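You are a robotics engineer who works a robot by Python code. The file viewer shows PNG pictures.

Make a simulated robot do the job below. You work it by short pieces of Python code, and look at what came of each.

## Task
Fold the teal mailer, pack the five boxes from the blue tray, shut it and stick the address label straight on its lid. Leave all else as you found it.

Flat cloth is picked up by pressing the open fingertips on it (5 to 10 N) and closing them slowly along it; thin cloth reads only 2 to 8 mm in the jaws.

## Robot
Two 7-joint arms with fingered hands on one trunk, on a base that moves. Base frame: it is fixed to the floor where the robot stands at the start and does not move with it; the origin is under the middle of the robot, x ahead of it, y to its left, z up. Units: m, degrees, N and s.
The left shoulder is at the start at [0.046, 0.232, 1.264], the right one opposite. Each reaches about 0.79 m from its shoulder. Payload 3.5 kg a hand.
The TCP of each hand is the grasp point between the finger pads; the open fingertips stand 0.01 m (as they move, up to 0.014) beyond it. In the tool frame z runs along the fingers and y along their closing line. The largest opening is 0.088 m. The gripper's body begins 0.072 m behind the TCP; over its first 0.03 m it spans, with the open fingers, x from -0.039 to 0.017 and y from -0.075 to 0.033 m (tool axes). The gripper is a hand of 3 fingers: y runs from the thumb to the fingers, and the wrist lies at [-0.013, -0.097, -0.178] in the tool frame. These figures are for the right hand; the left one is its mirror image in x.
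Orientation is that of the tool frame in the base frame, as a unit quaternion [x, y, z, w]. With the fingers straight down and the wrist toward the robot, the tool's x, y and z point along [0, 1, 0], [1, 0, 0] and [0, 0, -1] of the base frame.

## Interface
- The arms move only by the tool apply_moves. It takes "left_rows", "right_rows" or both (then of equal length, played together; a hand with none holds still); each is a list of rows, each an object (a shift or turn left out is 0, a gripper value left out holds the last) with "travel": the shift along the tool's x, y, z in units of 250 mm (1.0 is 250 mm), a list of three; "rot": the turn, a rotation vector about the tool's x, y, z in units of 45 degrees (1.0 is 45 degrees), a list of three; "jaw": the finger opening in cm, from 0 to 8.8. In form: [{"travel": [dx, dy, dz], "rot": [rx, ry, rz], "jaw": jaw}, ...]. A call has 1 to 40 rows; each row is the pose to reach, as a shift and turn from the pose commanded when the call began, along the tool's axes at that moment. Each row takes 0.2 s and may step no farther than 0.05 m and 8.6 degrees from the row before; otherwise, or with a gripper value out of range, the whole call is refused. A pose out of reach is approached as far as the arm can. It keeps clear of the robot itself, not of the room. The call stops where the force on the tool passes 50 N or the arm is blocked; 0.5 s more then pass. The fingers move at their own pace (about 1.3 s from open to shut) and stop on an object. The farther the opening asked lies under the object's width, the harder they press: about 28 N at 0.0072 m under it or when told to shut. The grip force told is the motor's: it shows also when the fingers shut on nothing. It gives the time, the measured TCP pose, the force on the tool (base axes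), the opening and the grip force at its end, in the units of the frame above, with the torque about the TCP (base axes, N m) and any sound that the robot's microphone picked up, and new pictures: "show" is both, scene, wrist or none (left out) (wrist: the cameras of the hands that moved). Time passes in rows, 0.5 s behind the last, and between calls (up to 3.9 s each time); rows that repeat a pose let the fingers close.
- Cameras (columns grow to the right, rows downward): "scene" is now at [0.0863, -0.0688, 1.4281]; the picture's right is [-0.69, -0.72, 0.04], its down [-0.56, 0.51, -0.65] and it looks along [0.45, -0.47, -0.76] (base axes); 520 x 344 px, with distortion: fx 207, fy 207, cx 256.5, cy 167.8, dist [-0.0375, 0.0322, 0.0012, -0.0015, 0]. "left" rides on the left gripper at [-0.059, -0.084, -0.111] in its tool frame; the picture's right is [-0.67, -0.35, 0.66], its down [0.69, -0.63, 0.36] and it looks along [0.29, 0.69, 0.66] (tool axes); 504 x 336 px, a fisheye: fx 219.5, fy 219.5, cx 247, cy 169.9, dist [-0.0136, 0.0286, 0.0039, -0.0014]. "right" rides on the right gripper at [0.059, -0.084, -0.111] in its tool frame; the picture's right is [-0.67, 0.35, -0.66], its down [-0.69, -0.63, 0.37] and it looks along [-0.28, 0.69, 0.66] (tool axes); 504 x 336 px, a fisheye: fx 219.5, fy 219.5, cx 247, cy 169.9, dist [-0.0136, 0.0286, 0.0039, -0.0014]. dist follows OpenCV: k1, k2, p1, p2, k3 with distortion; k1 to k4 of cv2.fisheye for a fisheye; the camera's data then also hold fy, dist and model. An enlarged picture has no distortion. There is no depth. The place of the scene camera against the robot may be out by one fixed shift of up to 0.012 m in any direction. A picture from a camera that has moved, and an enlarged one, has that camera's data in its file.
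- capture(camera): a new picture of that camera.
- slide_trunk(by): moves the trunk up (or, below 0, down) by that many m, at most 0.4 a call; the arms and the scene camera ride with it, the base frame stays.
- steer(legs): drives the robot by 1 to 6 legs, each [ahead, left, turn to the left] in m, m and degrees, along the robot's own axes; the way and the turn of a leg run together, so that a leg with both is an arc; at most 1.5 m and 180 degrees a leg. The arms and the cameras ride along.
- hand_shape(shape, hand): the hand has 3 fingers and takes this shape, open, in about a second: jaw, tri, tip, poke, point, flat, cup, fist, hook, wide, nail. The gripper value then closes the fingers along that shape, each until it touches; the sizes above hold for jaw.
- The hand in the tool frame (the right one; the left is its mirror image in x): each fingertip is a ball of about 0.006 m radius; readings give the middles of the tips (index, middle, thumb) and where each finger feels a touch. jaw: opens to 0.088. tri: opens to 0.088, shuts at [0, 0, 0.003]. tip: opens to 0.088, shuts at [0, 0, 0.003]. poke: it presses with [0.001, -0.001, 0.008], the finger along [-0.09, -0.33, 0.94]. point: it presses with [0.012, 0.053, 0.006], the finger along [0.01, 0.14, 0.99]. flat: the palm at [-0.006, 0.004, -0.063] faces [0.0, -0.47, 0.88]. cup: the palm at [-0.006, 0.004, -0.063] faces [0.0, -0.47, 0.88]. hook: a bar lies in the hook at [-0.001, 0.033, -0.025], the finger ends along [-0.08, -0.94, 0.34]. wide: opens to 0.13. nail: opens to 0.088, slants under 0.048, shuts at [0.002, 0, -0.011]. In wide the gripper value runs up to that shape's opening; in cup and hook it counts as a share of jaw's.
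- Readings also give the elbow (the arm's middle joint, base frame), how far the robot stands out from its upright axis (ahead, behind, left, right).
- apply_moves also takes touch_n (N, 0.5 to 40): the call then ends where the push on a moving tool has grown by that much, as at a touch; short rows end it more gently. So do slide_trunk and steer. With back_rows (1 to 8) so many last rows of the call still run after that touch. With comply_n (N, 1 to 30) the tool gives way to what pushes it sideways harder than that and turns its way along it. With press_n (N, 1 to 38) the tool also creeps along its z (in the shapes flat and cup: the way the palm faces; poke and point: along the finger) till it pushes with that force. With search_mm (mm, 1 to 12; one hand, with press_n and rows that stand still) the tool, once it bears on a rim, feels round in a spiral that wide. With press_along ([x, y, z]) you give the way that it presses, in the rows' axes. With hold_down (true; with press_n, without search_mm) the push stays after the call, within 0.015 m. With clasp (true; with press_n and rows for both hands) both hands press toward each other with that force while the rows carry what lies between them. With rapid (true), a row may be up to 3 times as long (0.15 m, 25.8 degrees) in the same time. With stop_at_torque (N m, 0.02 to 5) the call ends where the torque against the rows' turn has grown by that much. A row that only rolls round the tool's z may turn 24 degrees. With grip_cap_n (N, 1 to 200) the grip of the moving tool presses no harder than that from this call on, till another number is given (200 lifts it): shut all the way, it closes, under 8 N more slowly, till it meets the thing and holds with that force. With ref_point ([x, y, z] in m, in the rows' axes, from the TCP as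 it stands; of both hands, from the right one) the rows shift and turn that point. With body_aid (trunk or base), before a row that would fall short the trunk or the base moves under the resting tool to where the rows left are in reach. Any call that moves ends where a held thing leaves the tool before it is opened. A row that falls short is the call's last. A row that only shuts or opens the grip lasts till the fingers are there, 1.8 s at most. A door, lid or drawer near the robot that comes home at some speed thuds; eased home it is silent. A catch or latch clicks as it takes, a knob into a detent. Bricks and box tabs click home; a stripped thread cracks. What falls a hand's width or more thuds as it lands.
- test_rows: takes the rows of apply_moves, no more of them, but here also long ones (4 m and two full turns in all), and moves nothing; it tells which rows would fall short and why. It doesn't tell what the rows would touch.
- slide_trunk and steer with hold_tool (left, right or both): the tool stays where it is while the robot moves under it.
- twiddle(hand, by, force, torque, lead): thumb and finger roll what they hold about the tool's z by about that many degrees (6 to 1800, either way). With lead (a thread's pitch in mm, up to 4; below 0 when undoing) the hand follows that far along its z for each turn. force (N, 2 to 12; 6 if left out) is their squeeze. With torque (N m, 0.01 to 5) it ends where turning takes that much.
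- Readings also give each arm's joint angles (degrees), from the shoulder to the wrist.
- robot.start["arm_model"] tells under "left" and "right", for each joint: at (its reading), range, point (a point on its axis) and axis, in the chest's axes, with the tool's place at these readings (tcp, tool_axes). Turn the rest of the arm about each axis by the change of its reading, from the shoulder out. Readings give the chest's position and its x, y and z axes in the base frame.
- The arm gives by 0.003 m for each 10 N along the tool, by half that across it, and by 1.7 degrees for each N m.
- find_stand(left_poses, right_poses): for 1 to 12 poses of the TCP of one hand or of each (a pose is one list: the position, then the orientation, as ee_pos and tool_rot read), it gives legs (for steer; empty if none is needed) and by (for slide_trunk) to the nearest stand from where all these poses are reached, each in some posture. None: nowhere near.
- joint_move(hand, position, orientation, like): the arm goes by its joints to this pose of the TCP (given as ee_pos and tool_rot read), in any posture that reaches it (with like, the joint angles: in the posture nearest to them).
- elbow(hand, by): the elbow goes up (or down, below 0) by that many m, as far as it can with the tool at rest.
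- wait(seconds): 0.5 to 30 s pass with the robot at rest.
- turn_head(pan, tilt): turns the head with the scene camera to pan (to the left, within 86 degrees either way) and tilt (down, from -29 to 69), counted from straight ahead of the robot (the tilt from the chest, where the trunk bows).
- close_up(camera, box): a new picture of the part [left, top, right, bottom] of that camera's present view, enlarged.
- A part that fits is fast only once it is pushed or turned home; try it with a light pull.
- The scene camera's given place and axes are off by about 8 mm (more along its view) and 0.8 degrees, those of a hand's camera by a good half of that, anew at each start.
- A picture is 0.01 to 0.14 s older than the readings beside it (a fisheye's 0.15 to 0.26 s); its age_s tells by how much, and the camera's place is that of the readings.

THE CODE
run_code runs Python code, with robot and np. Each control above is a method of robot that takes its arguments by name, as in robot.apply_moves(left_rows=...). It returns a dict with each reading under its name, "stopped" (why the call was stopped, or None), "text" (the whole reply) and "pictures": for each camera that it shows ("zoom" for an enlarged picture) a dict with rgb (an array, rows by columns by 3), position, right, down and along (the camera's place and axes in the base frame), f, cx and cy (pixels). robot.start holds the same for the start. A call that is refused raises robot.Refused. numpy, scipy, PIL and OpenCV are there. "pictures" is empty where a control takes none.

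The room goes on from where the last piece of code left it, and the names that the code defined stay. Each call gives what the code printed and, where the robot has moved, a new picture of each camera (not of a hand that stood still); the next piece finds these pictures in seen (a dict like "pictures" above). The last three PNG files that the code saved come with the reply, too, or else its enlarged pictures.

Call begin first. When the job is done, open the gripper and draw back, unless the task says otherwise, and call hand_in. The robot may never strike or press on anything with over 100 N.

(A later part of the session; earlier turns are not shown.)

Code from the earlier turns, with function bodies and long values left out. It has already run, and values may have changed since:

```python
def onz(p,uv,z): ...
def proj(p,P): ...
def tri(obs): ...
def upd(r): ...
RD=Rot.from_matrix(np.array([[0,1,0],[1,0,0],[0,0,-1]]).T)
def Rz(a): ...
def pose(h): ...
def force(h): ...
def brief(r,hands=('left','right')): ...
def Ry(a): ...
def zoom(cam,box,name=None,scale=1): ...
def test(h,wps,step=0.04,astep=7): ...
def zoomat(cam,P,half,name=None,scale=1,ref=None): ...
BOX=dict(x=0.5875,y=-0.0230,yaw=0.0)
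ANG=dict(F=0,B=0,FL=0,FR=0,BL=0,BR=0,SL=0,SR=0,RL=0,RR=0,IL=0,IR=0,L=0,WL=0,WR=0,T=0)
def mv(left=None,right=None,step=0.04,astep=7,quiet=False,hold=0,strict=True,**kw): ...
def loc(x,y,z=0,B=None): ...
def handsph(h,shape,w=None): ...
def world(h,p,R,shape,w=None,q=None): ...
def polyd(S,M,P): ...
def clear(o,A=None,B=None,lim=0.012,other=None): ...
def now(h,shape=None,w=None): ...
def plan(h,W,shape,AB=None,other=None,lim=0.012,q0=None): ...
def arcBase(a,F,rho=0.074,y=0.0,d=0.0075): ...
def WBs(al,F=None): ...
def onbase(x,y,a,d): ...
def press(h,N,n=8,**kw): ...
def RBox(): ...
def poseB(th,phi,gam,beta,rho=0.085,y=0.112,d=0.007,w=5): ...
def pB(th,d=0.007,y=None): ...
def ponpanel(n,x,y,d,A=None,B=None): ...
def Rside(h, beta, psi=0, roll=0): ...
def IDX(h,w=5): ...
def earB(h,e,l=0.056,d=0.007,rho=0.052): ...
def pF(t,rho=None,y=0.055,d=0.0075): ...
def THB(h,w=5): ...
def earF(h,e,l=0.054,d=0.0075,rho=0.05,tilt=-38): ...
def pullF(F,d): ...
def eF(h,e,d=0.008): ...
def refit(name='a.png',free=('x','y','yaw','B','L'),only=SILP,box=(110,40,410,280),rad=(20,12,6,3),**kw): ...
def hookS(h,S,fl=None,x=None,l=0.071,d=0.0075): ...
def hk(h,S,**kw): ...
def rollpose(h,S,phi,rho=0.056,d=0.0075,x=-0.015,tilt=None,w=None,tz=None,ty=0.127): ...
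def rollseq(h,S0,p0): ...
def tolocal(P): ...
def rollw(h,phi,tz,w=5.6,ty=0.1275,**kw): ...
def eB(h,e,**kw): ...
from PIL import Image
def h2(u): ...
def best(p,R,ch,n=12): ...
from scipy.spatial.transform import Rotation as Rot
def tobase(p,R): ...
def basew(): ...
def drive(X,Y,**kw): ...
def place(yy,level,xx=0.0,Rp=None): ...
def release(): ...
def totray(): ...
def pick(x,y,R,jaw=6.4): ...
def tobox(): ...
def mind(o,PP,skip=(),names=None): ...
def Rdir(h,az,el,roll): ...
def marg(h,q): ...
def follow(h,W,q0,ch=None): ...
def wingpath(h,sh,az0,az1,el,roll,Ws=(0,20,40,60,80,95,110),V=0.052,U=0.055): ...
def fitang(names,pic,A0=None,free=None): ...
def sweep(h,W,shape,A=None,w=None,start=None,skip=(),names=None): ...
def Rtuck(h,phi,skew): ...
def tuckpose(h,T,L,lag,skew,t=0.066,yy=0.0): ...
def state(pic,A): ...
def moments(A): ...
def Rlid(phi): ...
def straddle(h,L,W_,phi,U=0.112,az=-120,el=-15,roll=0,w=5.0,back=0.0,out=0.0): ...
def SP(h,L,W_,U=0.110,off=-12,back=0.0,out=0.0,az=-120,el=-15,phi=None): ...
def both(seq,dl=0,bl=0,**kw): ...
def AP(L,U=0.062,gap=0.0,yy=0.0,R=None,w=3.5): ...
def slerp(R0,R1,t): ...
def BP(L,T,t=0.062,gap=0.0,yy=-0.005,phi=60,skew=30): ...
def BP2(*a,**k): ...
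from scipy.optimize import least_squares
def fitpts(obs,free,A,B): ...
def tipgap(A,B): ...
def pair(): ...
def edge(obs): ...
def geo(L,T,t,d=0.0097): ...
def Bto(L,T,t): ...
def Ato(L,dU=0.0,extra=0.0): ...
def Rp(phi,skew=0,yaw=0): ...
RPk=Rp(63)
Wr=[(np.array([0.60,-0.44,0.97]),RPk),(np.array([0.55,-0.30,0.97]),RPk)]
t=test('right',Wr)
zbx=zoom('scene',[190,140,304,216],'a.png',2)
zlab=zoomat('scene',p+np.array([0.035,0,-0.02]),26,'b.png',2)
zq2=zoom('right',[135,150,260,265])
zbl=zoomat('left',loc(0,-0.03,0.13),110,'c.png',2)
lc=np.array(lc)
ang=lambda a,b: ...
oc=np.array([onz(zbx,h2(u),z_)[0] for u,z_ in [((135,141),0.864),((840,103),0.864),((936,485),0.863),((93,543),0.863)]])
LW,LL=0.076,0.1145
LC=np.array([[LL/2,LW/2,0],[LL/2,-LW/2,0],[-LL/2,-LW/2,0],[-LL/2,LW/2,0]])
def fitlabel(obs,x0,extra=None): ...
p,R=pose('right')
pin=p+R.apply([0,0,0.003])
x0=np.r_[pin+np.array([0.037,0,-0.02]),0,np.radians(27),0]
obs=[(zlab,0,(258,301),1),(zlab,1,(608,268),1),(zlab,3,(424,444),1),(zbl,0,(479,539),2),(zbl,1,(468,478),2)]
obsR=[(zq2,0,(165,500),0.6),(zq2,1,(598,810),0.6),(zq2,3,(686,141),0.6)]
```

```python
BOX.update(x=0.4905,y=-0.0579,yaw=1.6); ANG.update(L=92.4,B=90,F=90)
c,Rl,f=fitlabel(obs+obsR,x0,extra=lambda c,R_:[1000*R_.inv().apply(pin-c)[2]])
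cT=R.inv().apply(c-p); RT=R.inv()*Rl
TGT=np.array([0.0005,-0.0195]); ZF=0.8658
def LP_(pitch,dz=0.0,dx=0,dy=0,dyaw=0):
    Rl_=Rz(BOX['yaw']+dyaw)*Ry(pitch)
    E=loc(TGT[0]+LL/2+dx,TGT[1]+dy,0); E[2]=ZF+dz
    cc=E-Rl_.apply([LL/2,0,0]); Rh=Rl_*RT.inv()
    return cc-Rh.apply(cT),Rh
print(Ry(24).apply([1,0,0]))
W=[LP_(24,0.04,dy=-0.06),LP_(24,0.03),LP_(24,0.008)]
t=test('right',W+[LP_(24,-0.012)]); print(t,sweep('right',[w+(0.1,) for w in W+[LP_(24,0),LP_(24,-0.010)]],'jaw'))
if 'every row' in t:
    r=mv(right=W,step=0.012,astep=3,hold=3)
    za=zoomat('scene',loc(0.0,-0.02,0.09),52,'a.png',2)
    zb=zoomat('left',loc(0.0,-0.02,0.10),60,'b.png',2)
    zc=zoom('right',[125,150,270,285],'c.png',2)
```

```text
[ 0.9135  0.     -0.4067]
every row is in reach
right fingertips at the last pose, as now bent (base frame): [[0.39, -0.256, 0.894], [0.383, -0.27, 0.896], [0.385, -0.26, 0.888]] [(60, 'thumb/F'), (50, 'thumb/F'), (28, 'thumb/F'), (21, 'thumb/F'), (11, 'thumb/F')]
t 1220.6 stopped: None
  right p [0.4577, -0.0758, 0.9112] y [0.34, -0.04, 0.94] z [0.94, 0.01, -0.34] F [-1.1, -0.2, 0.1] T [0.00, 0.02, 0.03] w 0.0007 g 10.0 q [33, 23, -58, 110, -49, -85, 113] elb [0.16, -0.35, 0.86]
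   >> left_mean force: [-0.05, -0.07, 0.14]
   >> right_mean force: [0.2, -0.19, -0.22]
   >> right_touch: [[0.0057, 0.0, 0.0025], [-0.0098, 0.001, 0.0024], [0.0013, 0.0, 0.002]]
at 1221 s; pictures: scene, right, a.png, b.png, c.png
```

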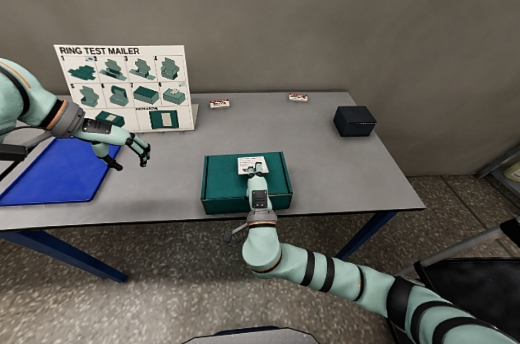

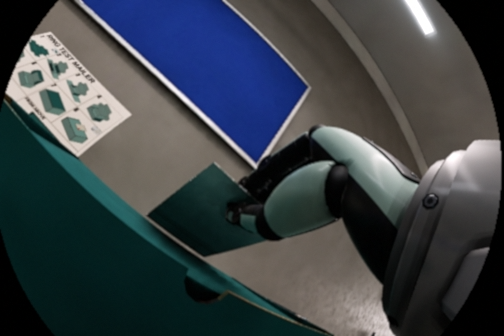

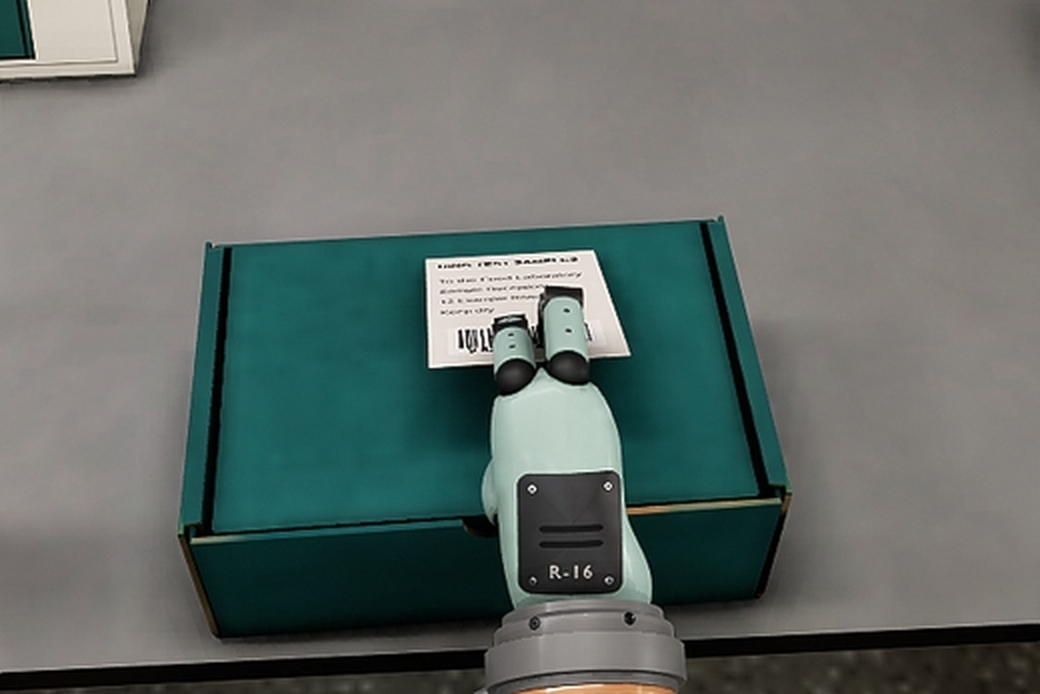

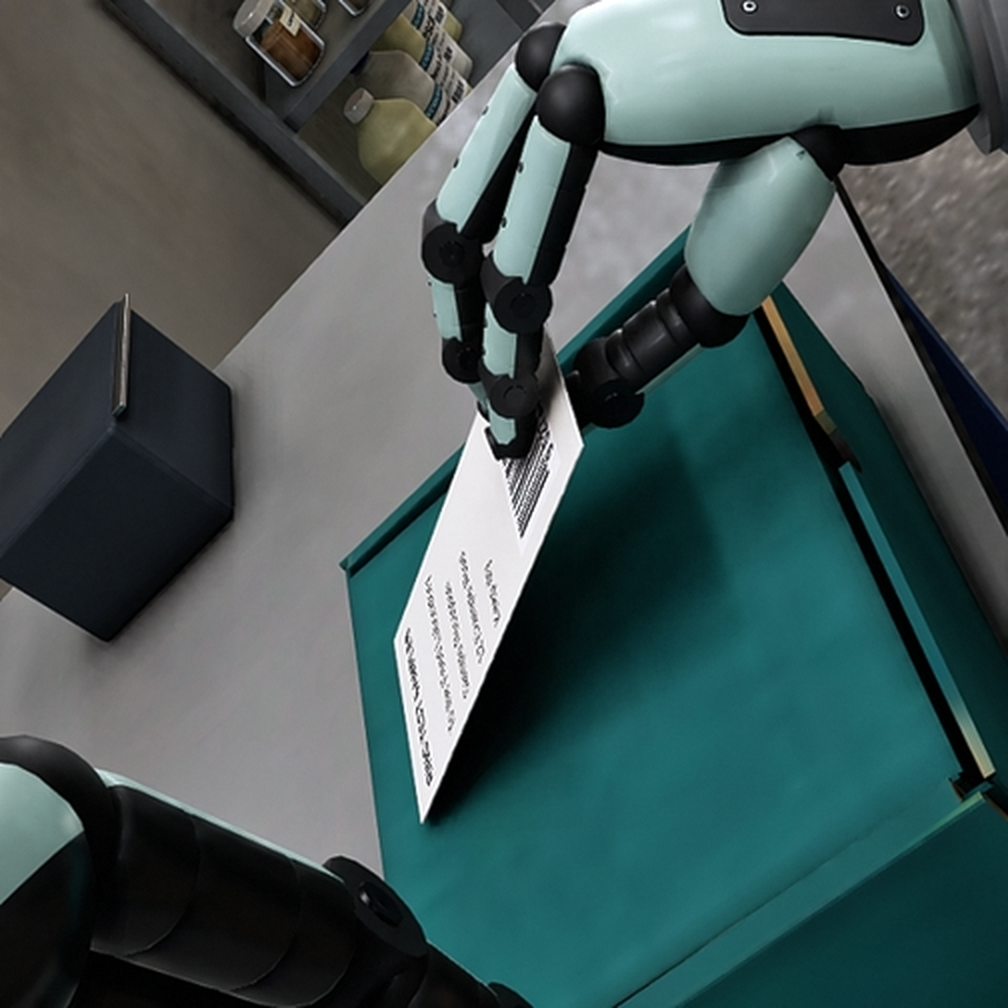

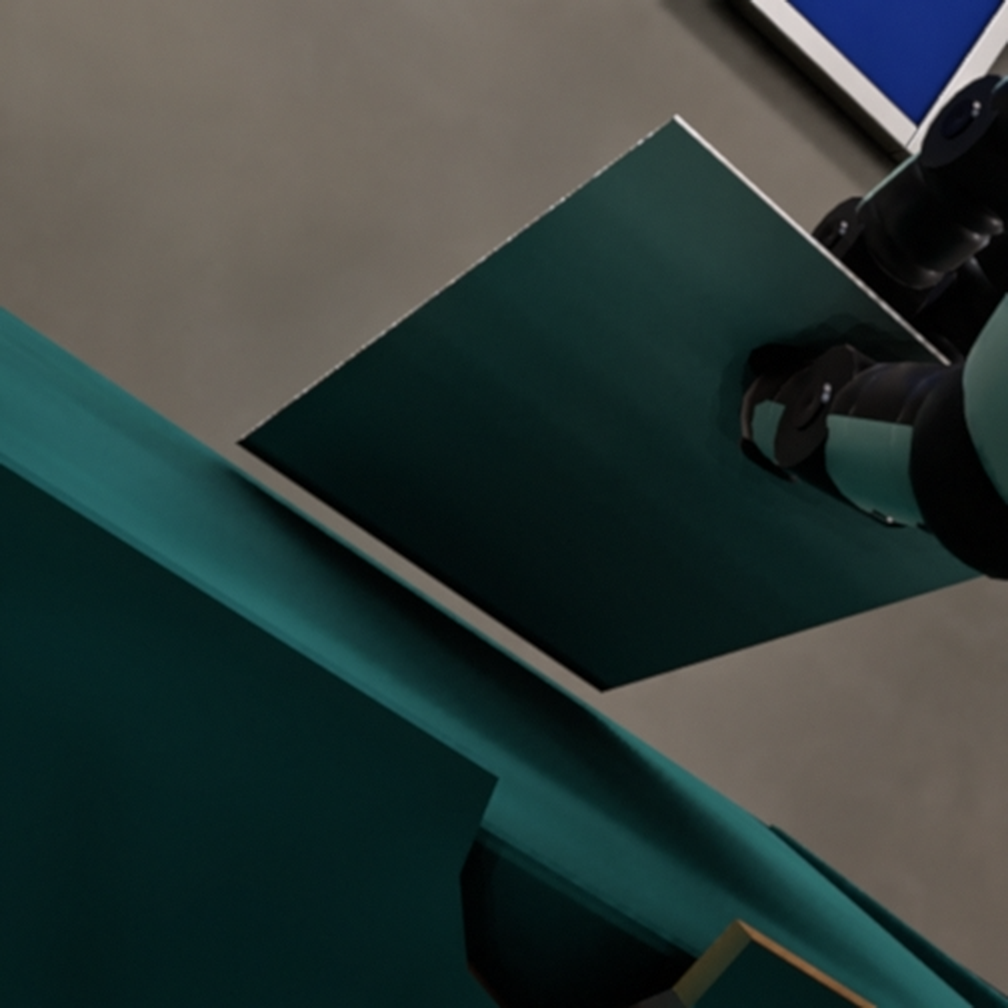

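```python
p,R=pose('right'); pin=p+R.apply([0,0,0.003])
x0=np.r_[pin+np.array([0.035,0,-0.016]),0,np.radians(24),0]
oS=[(za,0,(425,258),1),(za,1,(594,250),1),(za,2,(631,356),1),(za,3,(429,368),1)]
oL=[(zb,0,(424,822),1),(zb,1,(393,641),1),(zb,3,(584,446),1)]
oR=[(zc,0,(237,441),0.6),(zc,1,(604,691),0.6),(zc,3,(676,117),0.6)]
for ob in (oS+oL,oS+oR,oS+oL+oR):
    c,Rl,f=fitlabel(ob,x0)
    E=c+Rl.apply([LL/2,0,0]); ey=Rl.apply([0,1,0])
    print(tolocal(E).round(4),'edge yaw',round(np.degrees(np.arctan2(-ey[0],ey[1])),2),'edge tilt',round(np.degrees(np.arcsin(ey[2])),2),Rl.as_euler('ZYX',degrees=True).round(2),np.abs(f).max().round(1))
lc=np.array([onz(za,h2((232,248)),0.8665)[0],onz(za,h2((700,222)),0.8665)[0],onz(za,h2((757,497)),0.8605)[0],onz(za,h2((212,533)),0.8605)[0]])
print([tolocal(v).round(4).tolist() for v in lc],ang(lc[3],lc[0]),ang(lc[2],lc[1]),ang(lc[1],lc[0])-90,ang(lc[2],lc[3])-90)
```

```text
[ 0.0584 -0.0181  0.0873] edge yaw 1.87 edge tilt -0.33 [ 1.71 25.65 -0.37] 1.2
[ 0.0557 -0.0189  0.09  ] edge yaw 1.42 edge tilt -0.26 [ 1.29 25.91 -0.29] 1.4
[ 0.057  -0.0182  0.089 ] edge yaw 1.58 edge tilt -0.22 [ 1.47 25.87 -0.24] 4.3
[[0.073, 0.1076, 0.0865], [0.0741, -0.1083, 0.0865], [-0.0754, -0.1074, 0.0805], [-0.0751, 0.1078, 0.0805]] 1.5491232354532802 1.2311673196400903 1.91141889241905 1.5256760188021303
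at 1221 s; pictures: none, as the robot has not moved
```

```python
p,R=pose('right')
ex=RBox().apply([1,0,0]); eyb=RBox().apply([0,1,0])
p1=p-0.001*eyb+np.array([0,0,-0.003]); p2=p1-0.002*ex+np.array([0,0,-0.0046]); p3=p1-0.0039*ex+np.array([0,0,-0.0093])
RA3=RBox()*Rz(-84)*RD
h0=loc(0.047,-0.0195,0.0); 
Wl=[(np.array([0.52,0.08,0.96]),RA3,4.0),(np.array([h0[0],h0[1],0.93]),RA3,4.0),(np.array([h0[0],h0[1],0.893]),RA3,4.0)]
t=test('left',Wl); print(t); plan('left',Wl,'jaw',other=now('right'),lim=0.04)
r=mv(right=[(p1,R),(p2,R),(p3,R)],step=0.001,hold=3)
za=zoomat('scene',loc(0.0,-0.02,0.09),52,'a.png',2)
zb=zoomat('left',loc(0.0,-0.02,0.10),60,'b.png',2)
```

```text
every row is in reach
left fingertips at the last pose, as now bent (base frame): [[0.447, -0.315, 0.89], [0.46, -0.319, 0.89], [0.465, -0.272, 0.891]]
0 [0.520, 0.080, 0.960] e0.000 [69, 37, -28, 77, 119, -107, -8] elb [0.29, 0.31, 1.03] 
1 [0.538, -0.076, 0.930] e0.000 [79, 16, -35, 58, 103, -94, -11] elb [0.31, 0.19, 1.04] 
2 [0.538, -0.076, 0.893] e0.000 [76, 15, -35, 56, 100, -91, -15] elb [0.31, 0.19, 1.02] middle/L:18 thumb/L:18 index/L:19 middle/B:23 thumb/B:33 index/B:33
t 1224.5 stopped: None
  right p [0.4538, -0.0780, 0.8985] y [0.34, -0.04, 0.94] z [0.94, 0.01, -0.34] F [0.7, 0.1, -0.2] T [-0.03, 0.02, 0.04] w 0.0 g 9.9 q [32, 23, -59, 108, -50, -85, 114] elb [0.15, -0.36, 0.86]
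   >> left_mean force: [0.05, 0.1, 0.32]
   >> right_mean force: [0.09, -0.35, 0.29]
   >> right_touch: [[0.0053, 0.0005, 0.0025], [-0.0089, 0.0, 0.0025], [0.0005, -0.0011, 0.0023]]
at 1225 s; pictures: scene, right, a.png, b.png
```

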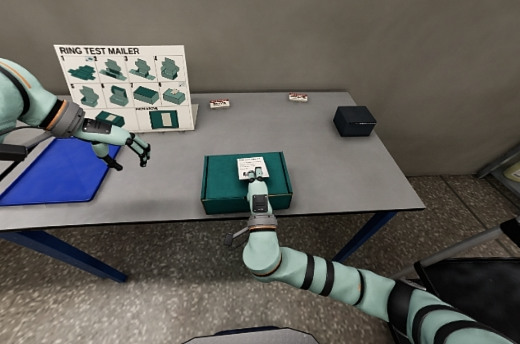

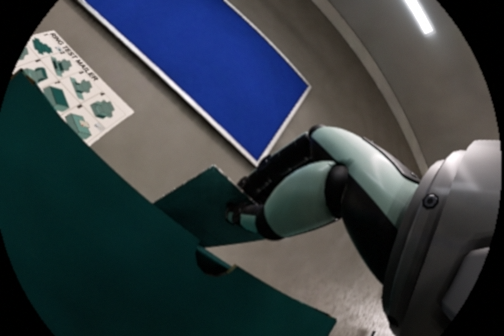

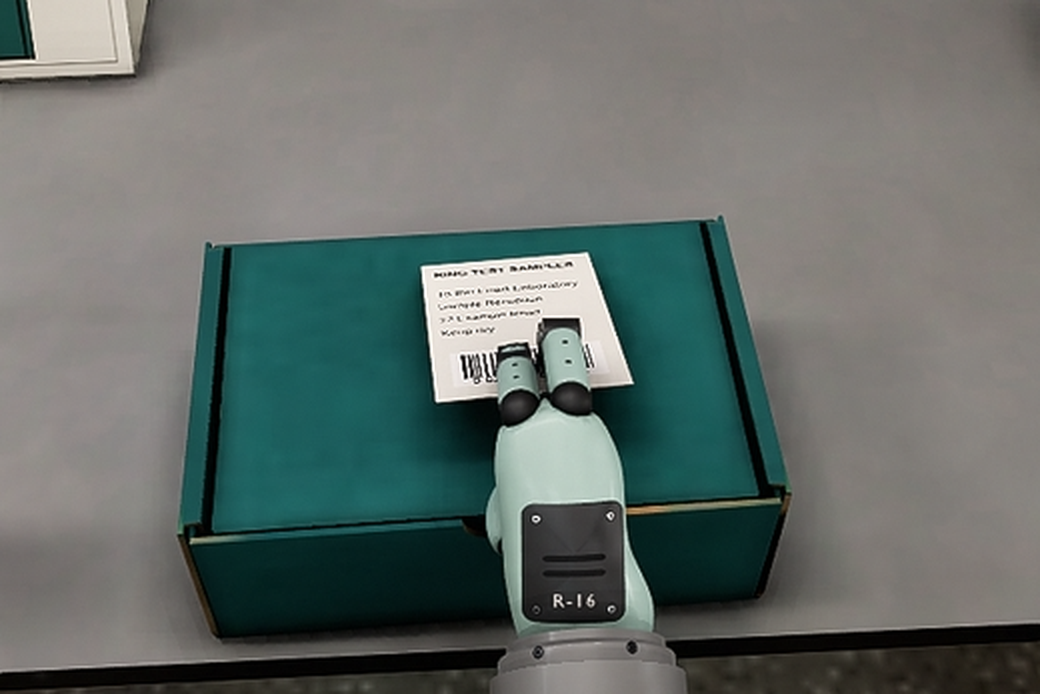

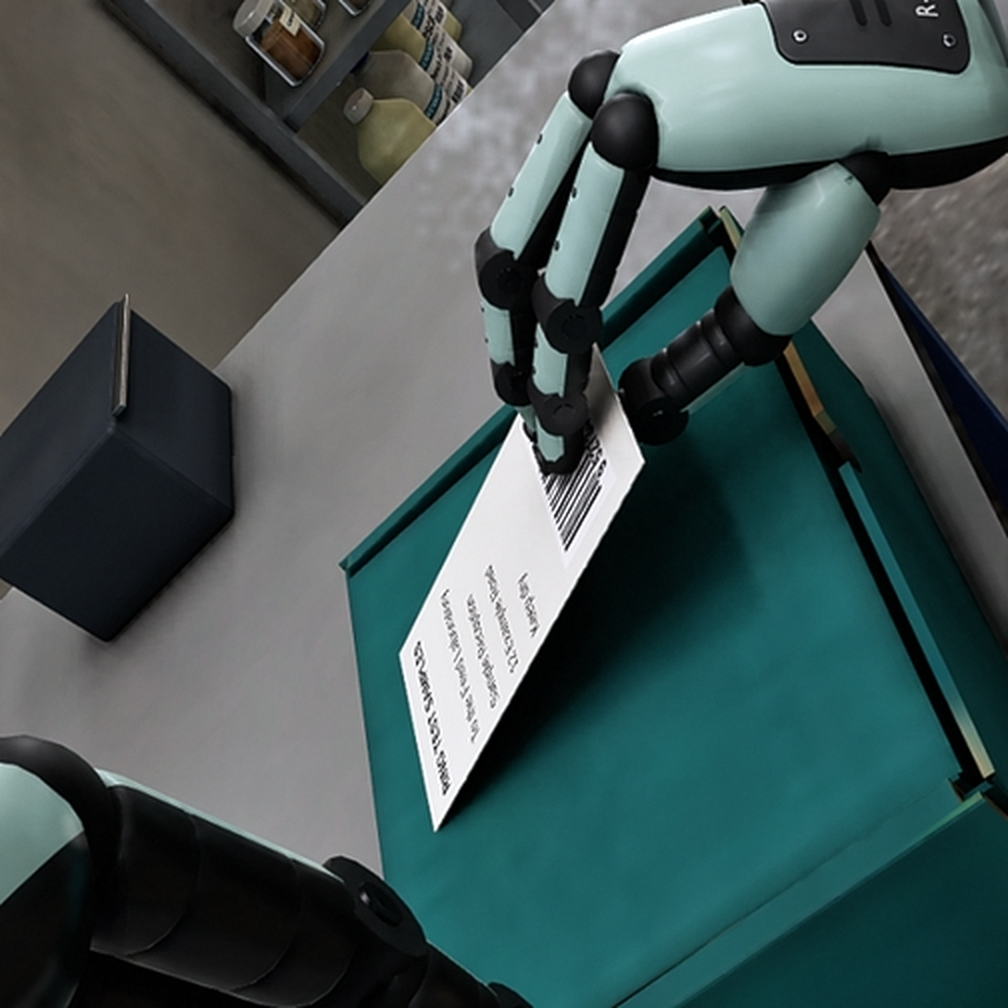

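```python
print(pose('right')); print(force('right')); print(LC, TGT, ZF, cT, RT)
za=zoomat('scene', np.array(loc(0.0,-0.01,0.085)), 45,'a.png',2)
zb=zoomat('left', np.array(loc(0.0,-0.02,0.085)), 70,'b.png',2)
```

```text
(array([ 0.4538, -0.078 ,  0.8985]), Rotation.from_matrix(array([[ 0.0057,  0.3429,  0.9394],
                            [ 0.999 , -0.0432,  0.0097],
                            [ 0.0439,  0.9384, -0.3428]])))
[ 0.72    0.1077 -0.2   ]
[[ 0.0573  0.038   0.    ]
 [ 0.0573 -0.038   0.    ]
 [-0.0573 -0.038   0.    ]
 [-0.0573  0.038   0.    ]] [ 0.0005 -0.0195] 0.8658 [-0.0002 -0.0014  0.0416] Rotation.from_matrix(array([[ 0.0147,  0.9983,  0.0569],
                            [-0.0721, -0.0557,  0.9958],
                            [ 0.9973, -0.0188,  0.0711]]))
at 1225 s; pictures: a.png, b.png
```

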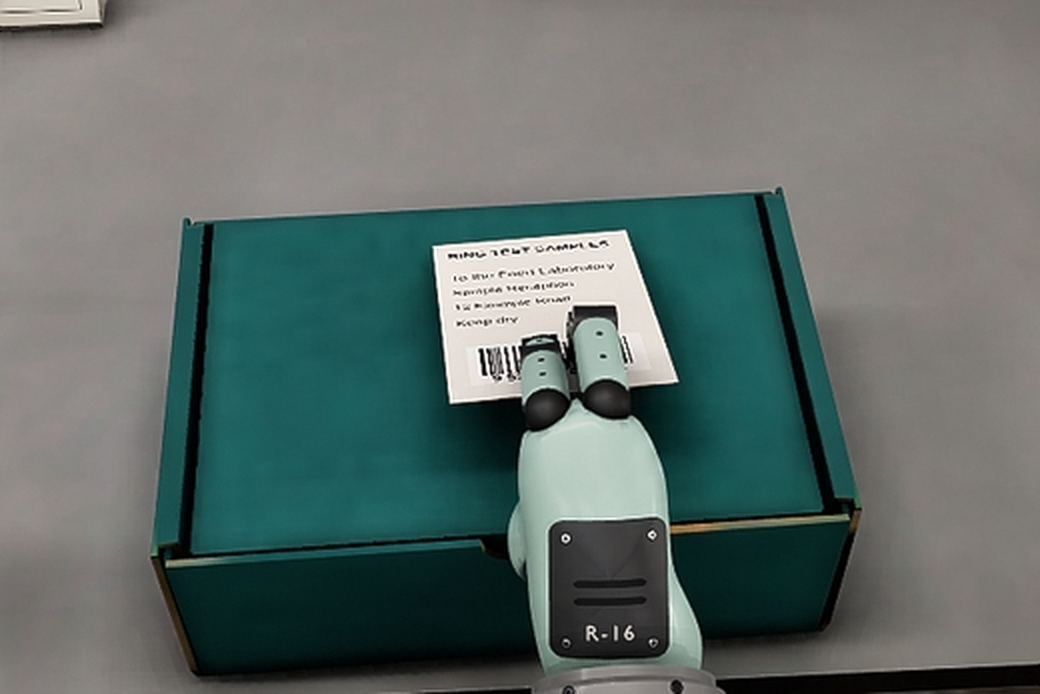

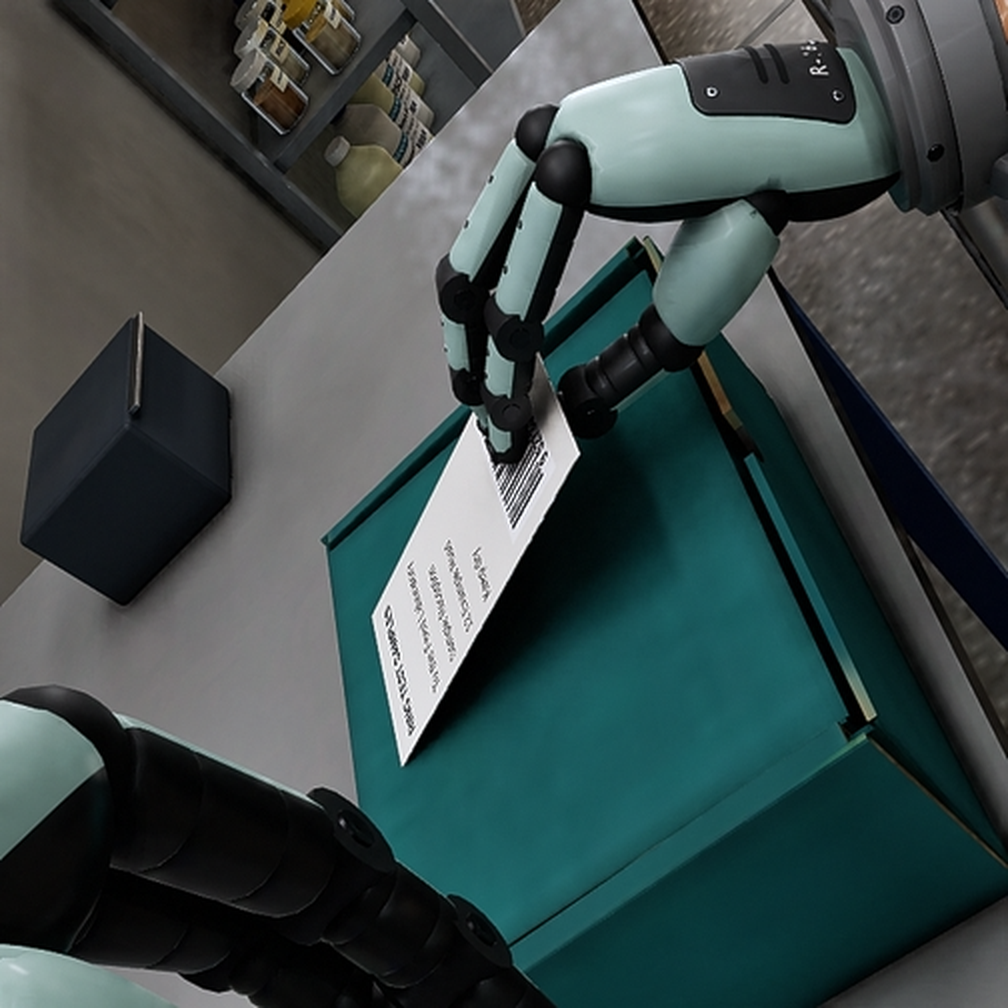

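```python
obs=[(za,0,(432,245),1),(za,1,(626,229),1),(za,2,(679,382),1),(za,3,(449,404),1),(zb,0,(403,765),0.6),(zb,1,(372,614),0.6),(zb,3,(580,454),0.6)]
p,R=pose('right'); c0=p+R.apply(cT); R0=R*RT
print('pred',tolocal(c0),(RBox().inv()*R0).as_euler('ZYX',degrees=True))
c,Rl,res=fitlabel(obs,np.r_[c0,R0.as_rotvec()])
print('fit',tolocal(c),(RBox().inv()*Rl).as_euler('ZYX',degrees=True),res.round(1))
for k in range(4): print(k,tolocal(c+Rl.apply(LC[k])))
c,Rl,res=fitlabel(obs[:4],np.r_[c0,R0.as_rotvec()])
print('fit scene only',tolocal(c),(RBox().inv()*Rl).as_euler('ZYX',degrees=True),res.round(1))
for nm,uv,z in [('lidBL',(213,224),.8665),('lidBR',(756,195),.8665),('lidFR',(822,513),.8605),('lidFL',(192,554),.8605),('FL',(432,245),.8662),('FR',(626,229),.8662)]:
    print(nm,tolocal(onz(za,h2(uv),z)[0]))
import os; print(sorted(os.listdir('.')))
```

```text
pred [ 0.0013 -0.0198  0.1029] [ 0.128  24.1311 -0.1274]
fit [ 0.0044 -0.0179  0.1042] [ 2.0972 19.5984 -0.4363] [ 0.7  0.6 -0.4  0.2 -0.9  0.1  0.5  0.1 -0.7  0.1 -0.6  0.2 -0.2 -0.4]
0 [0.0568 0.0221 0.0847]
1 [ 0.0598 -0.0538  0.0853]
2 [-0.048  -0.0578  0.1237]
3 [-0.051   0.0181  0.1231]
fit scene only [ 0.0004 -0.0175  0.1091] [ 2.1741 19.8047 -0.2163] [ 0.   0.1 -0.1 -0.1  0.   0.1 -0.  -0.1]
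lidBL [0.0734 0.108  0.0865]
lidBR [ 0.0739 -0.1085  0.0865]
lidFR [-0.0754 -0.1076  0.0805]
lidFL [-0.0749  0.1073  0.0805]
FL [0.0561 0.0226 0.0862]
FR [ 0.0591 -0.054   0.0862]
['.link', '.mark', '.new', '.shown', 'a.png', 'b.png', 'c.png', 'fa.png', 'fb.png', 'now.json', 'pics', 'printed.txt', 'sheet.png', 'tl.png', 'tray.png', 'tray_o.png', 'za.png', 'zb.png', 'zs.png']
at 1225 s; pictures: none, as the robot has not moved
```

View sheet.png

```text
The path sheet.png is not an absolute path, it should start with `/`. Maybe you meant /sheet.png?
```

```python
print(os.getcwd()); Image.open('zs.png').save('c.png'); Image.open('sheet.png').save('a.png')
```

```text
/workdir/runs/start0
at 1225 s; pictures: c.png, a.png
```

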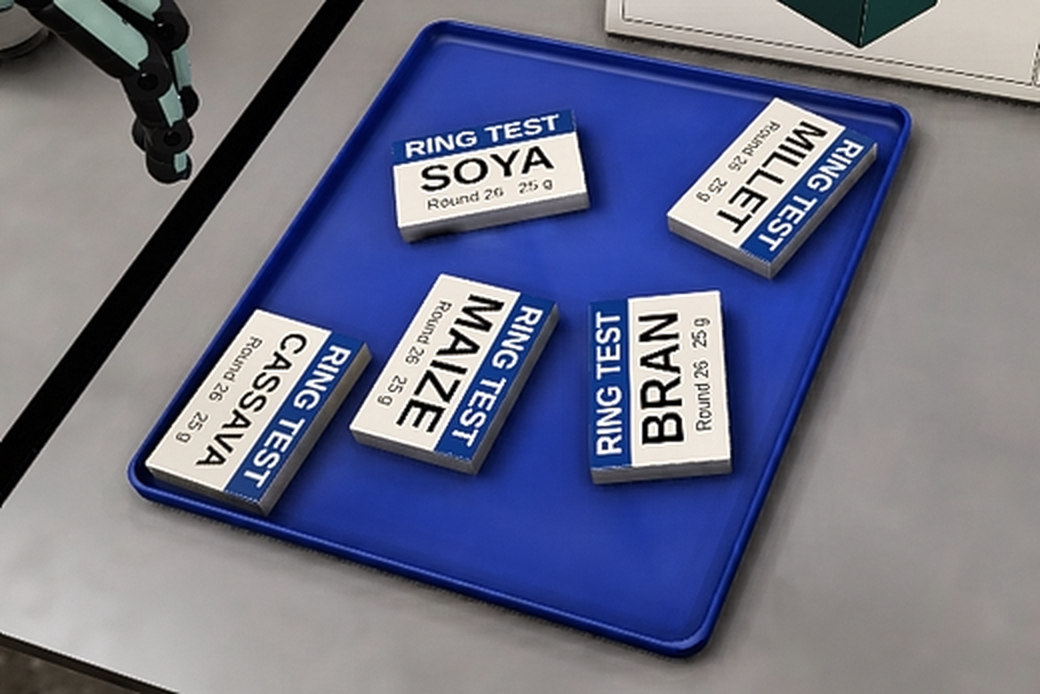

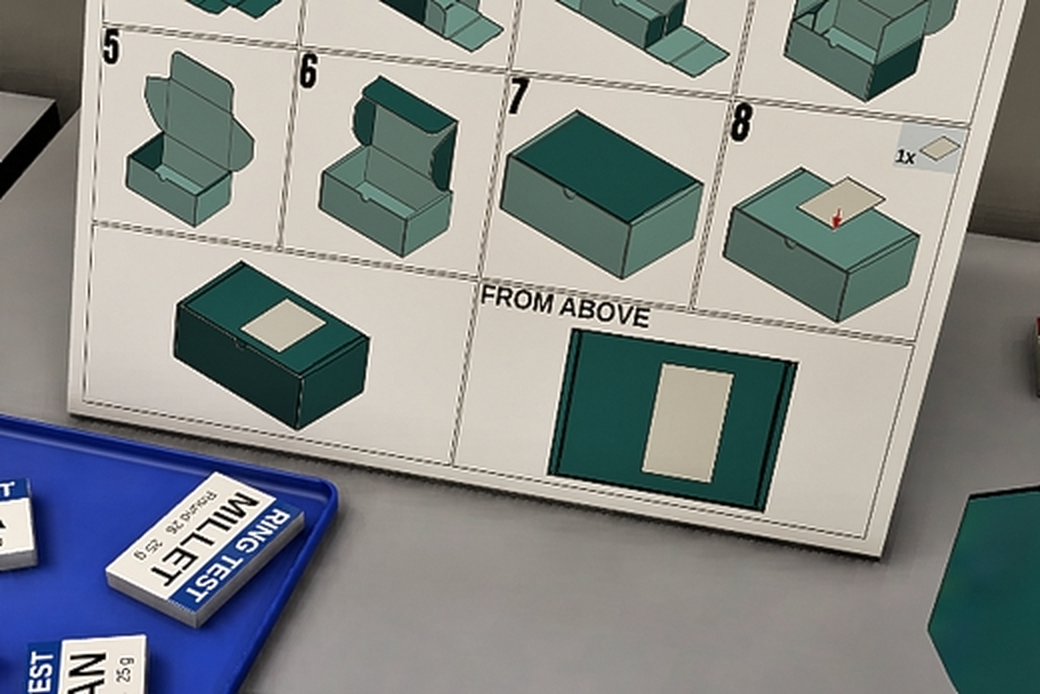

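```python
p,R=pose('right')
mv(right=[(p+[0,0,0.004],R)],step=0.002,hold=1)
za=zoomat('scene', np.array(loc(0.0,-0.01,0.085)), 45,'a.png',2)
zb=zoomat('left', np.array(loc(0.0,-0.02,0.085)), 70,'b.png',2)
```

```text
t 1225.3 stopped: None
  right p [0.4537, -0.0799, 0.9047] y [0.35, -0.04, 0.94] z [0.94, 0.01, -0.35] F [-1.7, -0.2, 0.3] T [-0.00, -0.01, 0.00] w 0.0 g 9.8 q [32, 23, -59, 109, -50, -85, 114] elb [0.15, -0.36, 0.86]
   >> right_touch: [[0.0063, -0.0005, 0.0028], [-0.0088, 0.0, 0.0032], [0.0015, -0.0013, 0.0014]]
at 1225 s; pictures: scene, right, a.png, b.png
```

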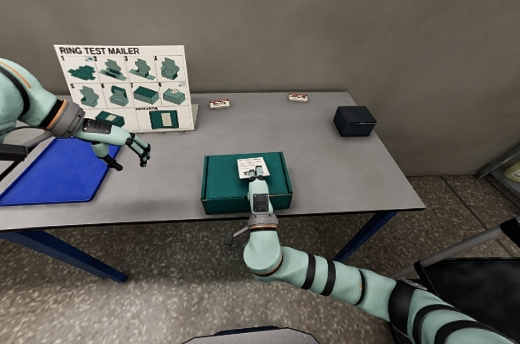

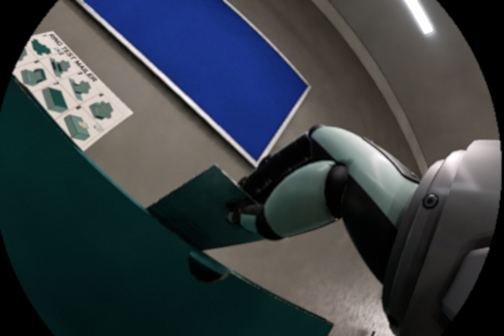

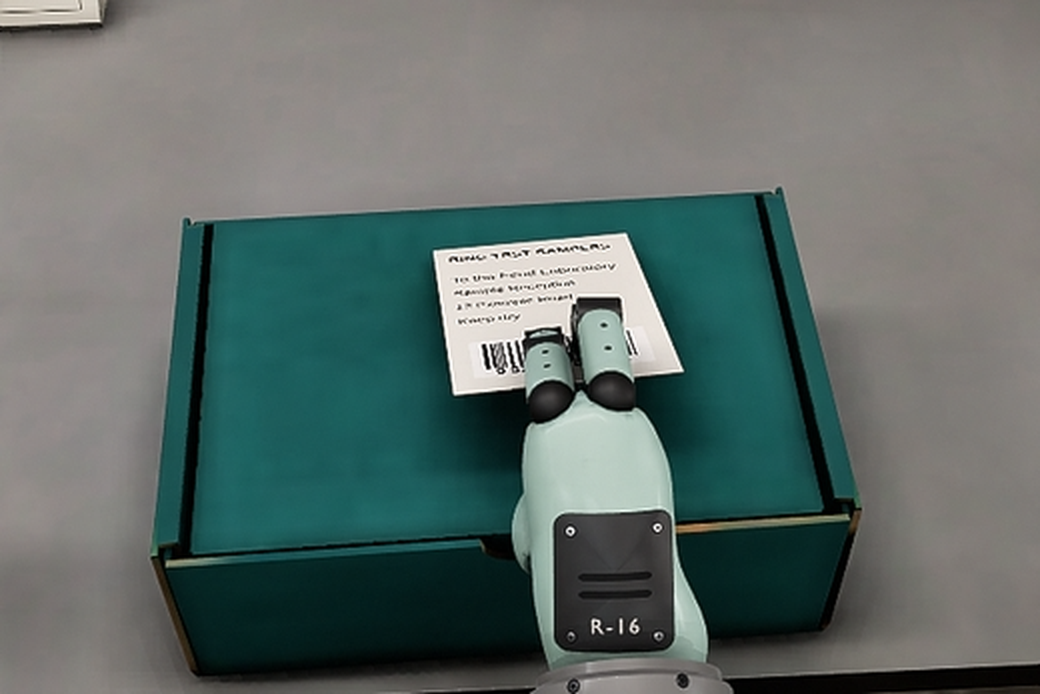

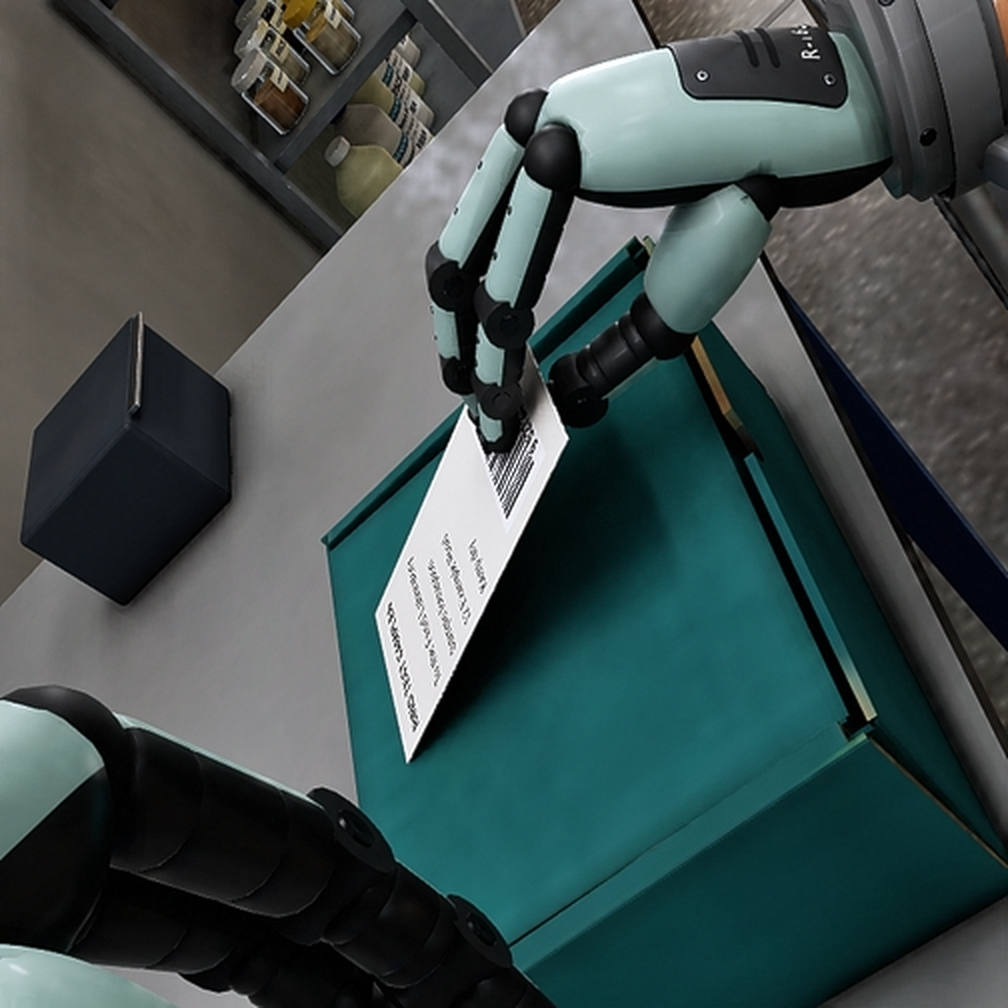

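```python
def lab(obs):
    p,R=pose('right'); c0=p+R.apply(cT); R0=R*RT
    c,Rl,res=fitlabel(obs,np.r_[c0,R0.as_rotvec()])
    print('fit',tolocal(c),(RBox().inv()*Rl).as_euler('ZYX',degrees=True),res.round(1))
    for k in range(4): print(k,tolocal(c+Rl.apply(LC[k])))
    return c,Rl
c,Rl=lab([(za,0,(433,249),1),(za,1,(626,233),1),(za,2,(683,372),1),(za,3,(453,395),1),(zb,0,(408,762),0.6),(zb,1,(375,613),0.6),(zb,3,(568,435),0.6)])
e=(RBox().inv()*Rl).as_euler('ZYX',degrees=True)
p,R=pose('right')
D=Rz(-e[0])
cn=loc(0,TGT[1],0); 
cl=tolocal(c); ct=loc(cl[0],TGT[1],cl[2])
pn=ct+D.apply(p-c); print(p,pn)
mv(right=[(pn,D*R)],step=0.002,astep=1,hold=1)
za=zoomat('scene', np.array(loc(0.0,-0.01,0.085)), 45,'a.png',2)
zb=zoomat('left', np.array(loc(0.0,-0.02,0.085)), 70,'b.png',2)
```

```text
fit [ 0.0034 -0.0186  0.1066] [ 2.9731 22.322   0.0804] [ 0.2  0.7 -0.3  0.1 -0.4  0.2  0.4  0.1 -0.7 -0.4 -0.3 -0.  -0.5  0.2]
0 [0.0543 0.0221 0.0849]
1 [ 0.0582 -0.0538  0.0848]
2 [-0.0475 -0.0593  0.1283]
3 [-0.0514  0.0166  0.1284]
[ 0.4537 -0.0799  0.9047] [ 0.4535 -0.0787  0.9047]
t 1226.3 stopped: None
  right p [0.4532, -0.0769, 0.9038] y [0.34, -0.06, 0.94] z [0.94, -0.04, -0.34] F [0.5, 0.2, -0.3] T [0.01, -0.02, 0.00] w 0.0009 g 9.6 q [32, 20, -58, 108, -51, -87, 113] elb [0.14, -0.35, 0.85]
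   >> right_touch: [[0.0062, -0.0011, 0.0031], [-0.0093, 0.0002, 0.0019], [0.0007, -0.0005, 0.0026]]
at 1226 s; pictures: scene, a.png, b.png
```

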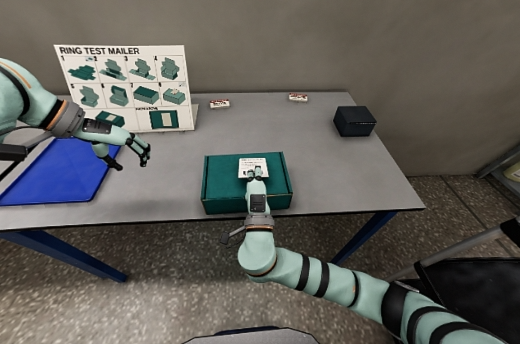

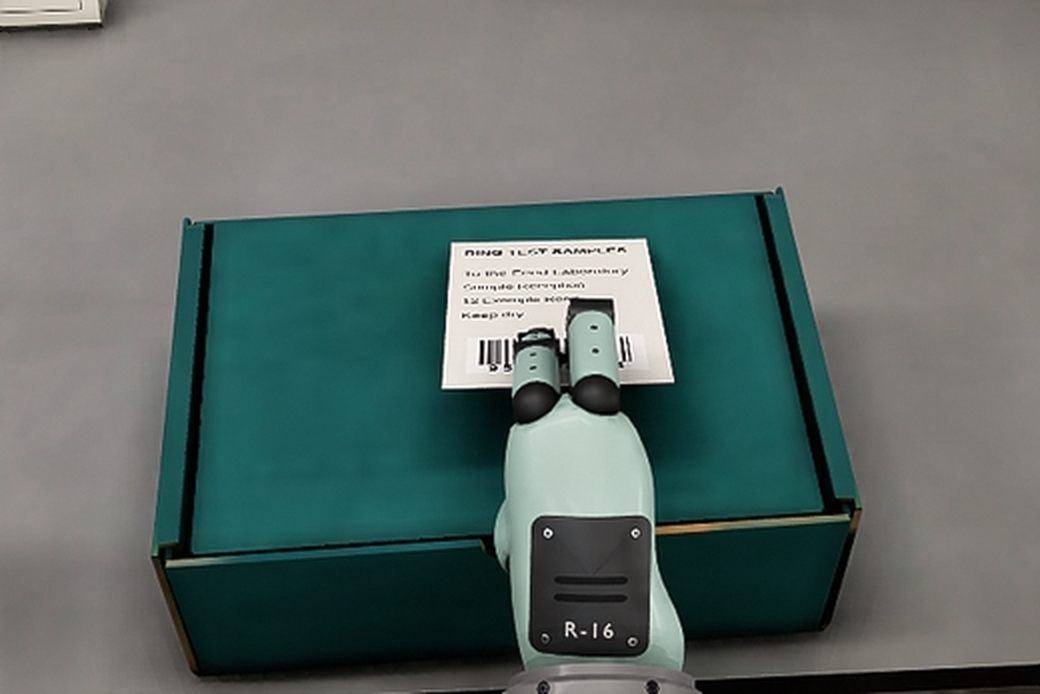

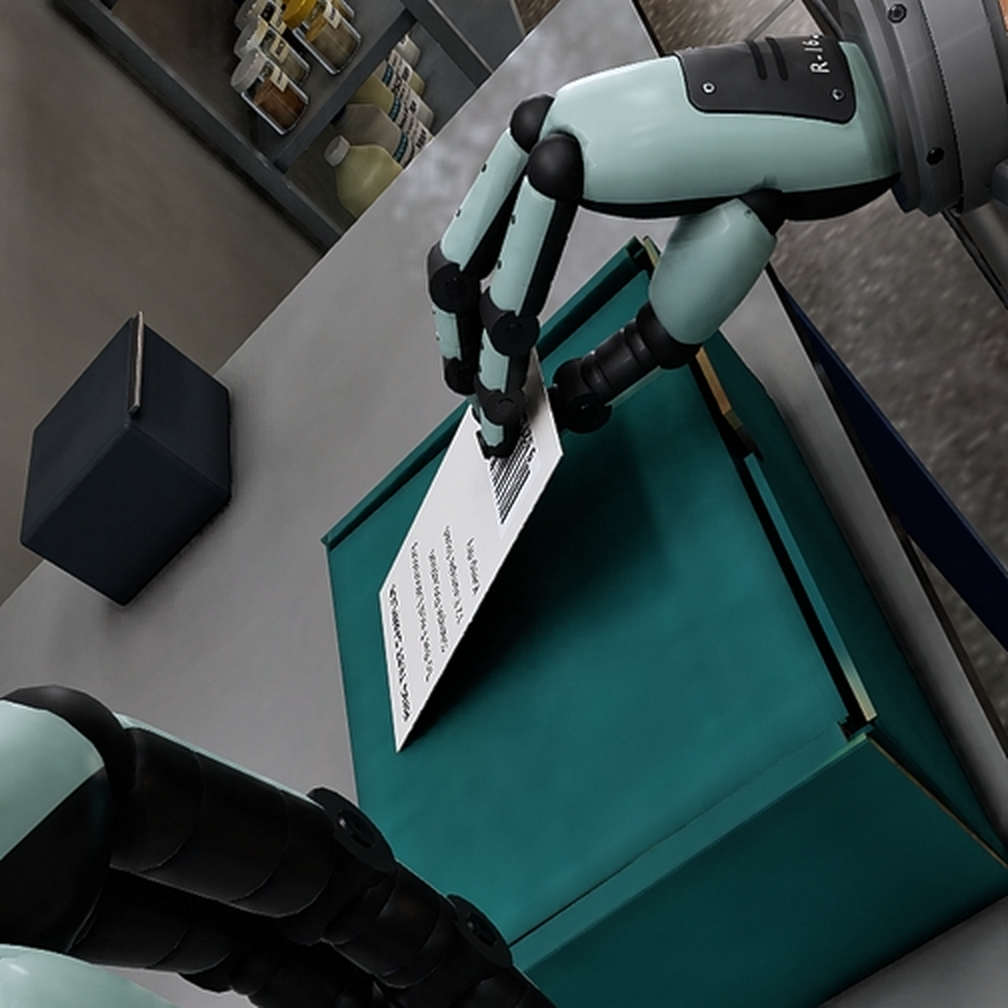

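```python
c,Rl=lab([(za,0,(451,242),1),(za,1,(647,238),1),(za,2,(674,383),1),(za,3,(442,388),1),(zb,0,(398,752),0.6),(zb,1,(380,595),0.6),(zb,3,(563,454),0.6)])
```

```text
fit [ 0.0034 -0.0205  0.1061] [-2.8696 22.0309 -0.3367] [ 0.5  0.5 -1.   0.4 -0.3 -0.   0.5  0.4 -0.7 -0.1 -0.3 -0.7 -0.7  0.4]
0 [0.0582 0.0148 0.0844]
1 [ 0.0546 -0.0611  0.0848]
2 [-0.0514 -0.0558  0.1278]
3 [-0.0478  0.0202  0.1274]
at 1226 s; pictures: none, as the robot has not moved
```

```python
p,R=pose('right')
D=Rz(1.5)
cl=tolocal(c); ct=loc(cl[0]-0.001,TGT[1]-0.0005,cl[2]-0.003)
pn=ct+D.apply(p-c); print(p,pn)
mv(right=[(pn,D*R)],step=0.001,astep=0.4,hold=1)
za=zoomat('scene', np.array(loc(0.0,-0.01,0.085)), 45,'a.png',2)
zb=zoomat('left', np.array(loc(0.0,-0.02,0.085)), 70,'b.png',2)
```

```text
[ 0.4532 -0.0769  0.9038] [ 0.4521 -0.0776  0.9008]
t 1227.3 stopped: None
  right p [0.4531, -0.0778, 0.8997] y [0.34, -0.06, 0.94] z [0.94, -0.02, -0.34] F [0.2, 0.2, 0.5] T [0.03, -0.03, 0.03] w 0.0009 g 10.2 q [32, 21, -58, 108, -51, -86, 114] elb [0.15, -0.35, 0.85]
   >> right_touch: [[0.0055, -0.0014, 0.0034], [-0.0084, 0.0004, 0.0021], [0.0012, -0.0008, 0.0008]]
at 1227 s; pictures: scene, right, a.png, b.png
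```

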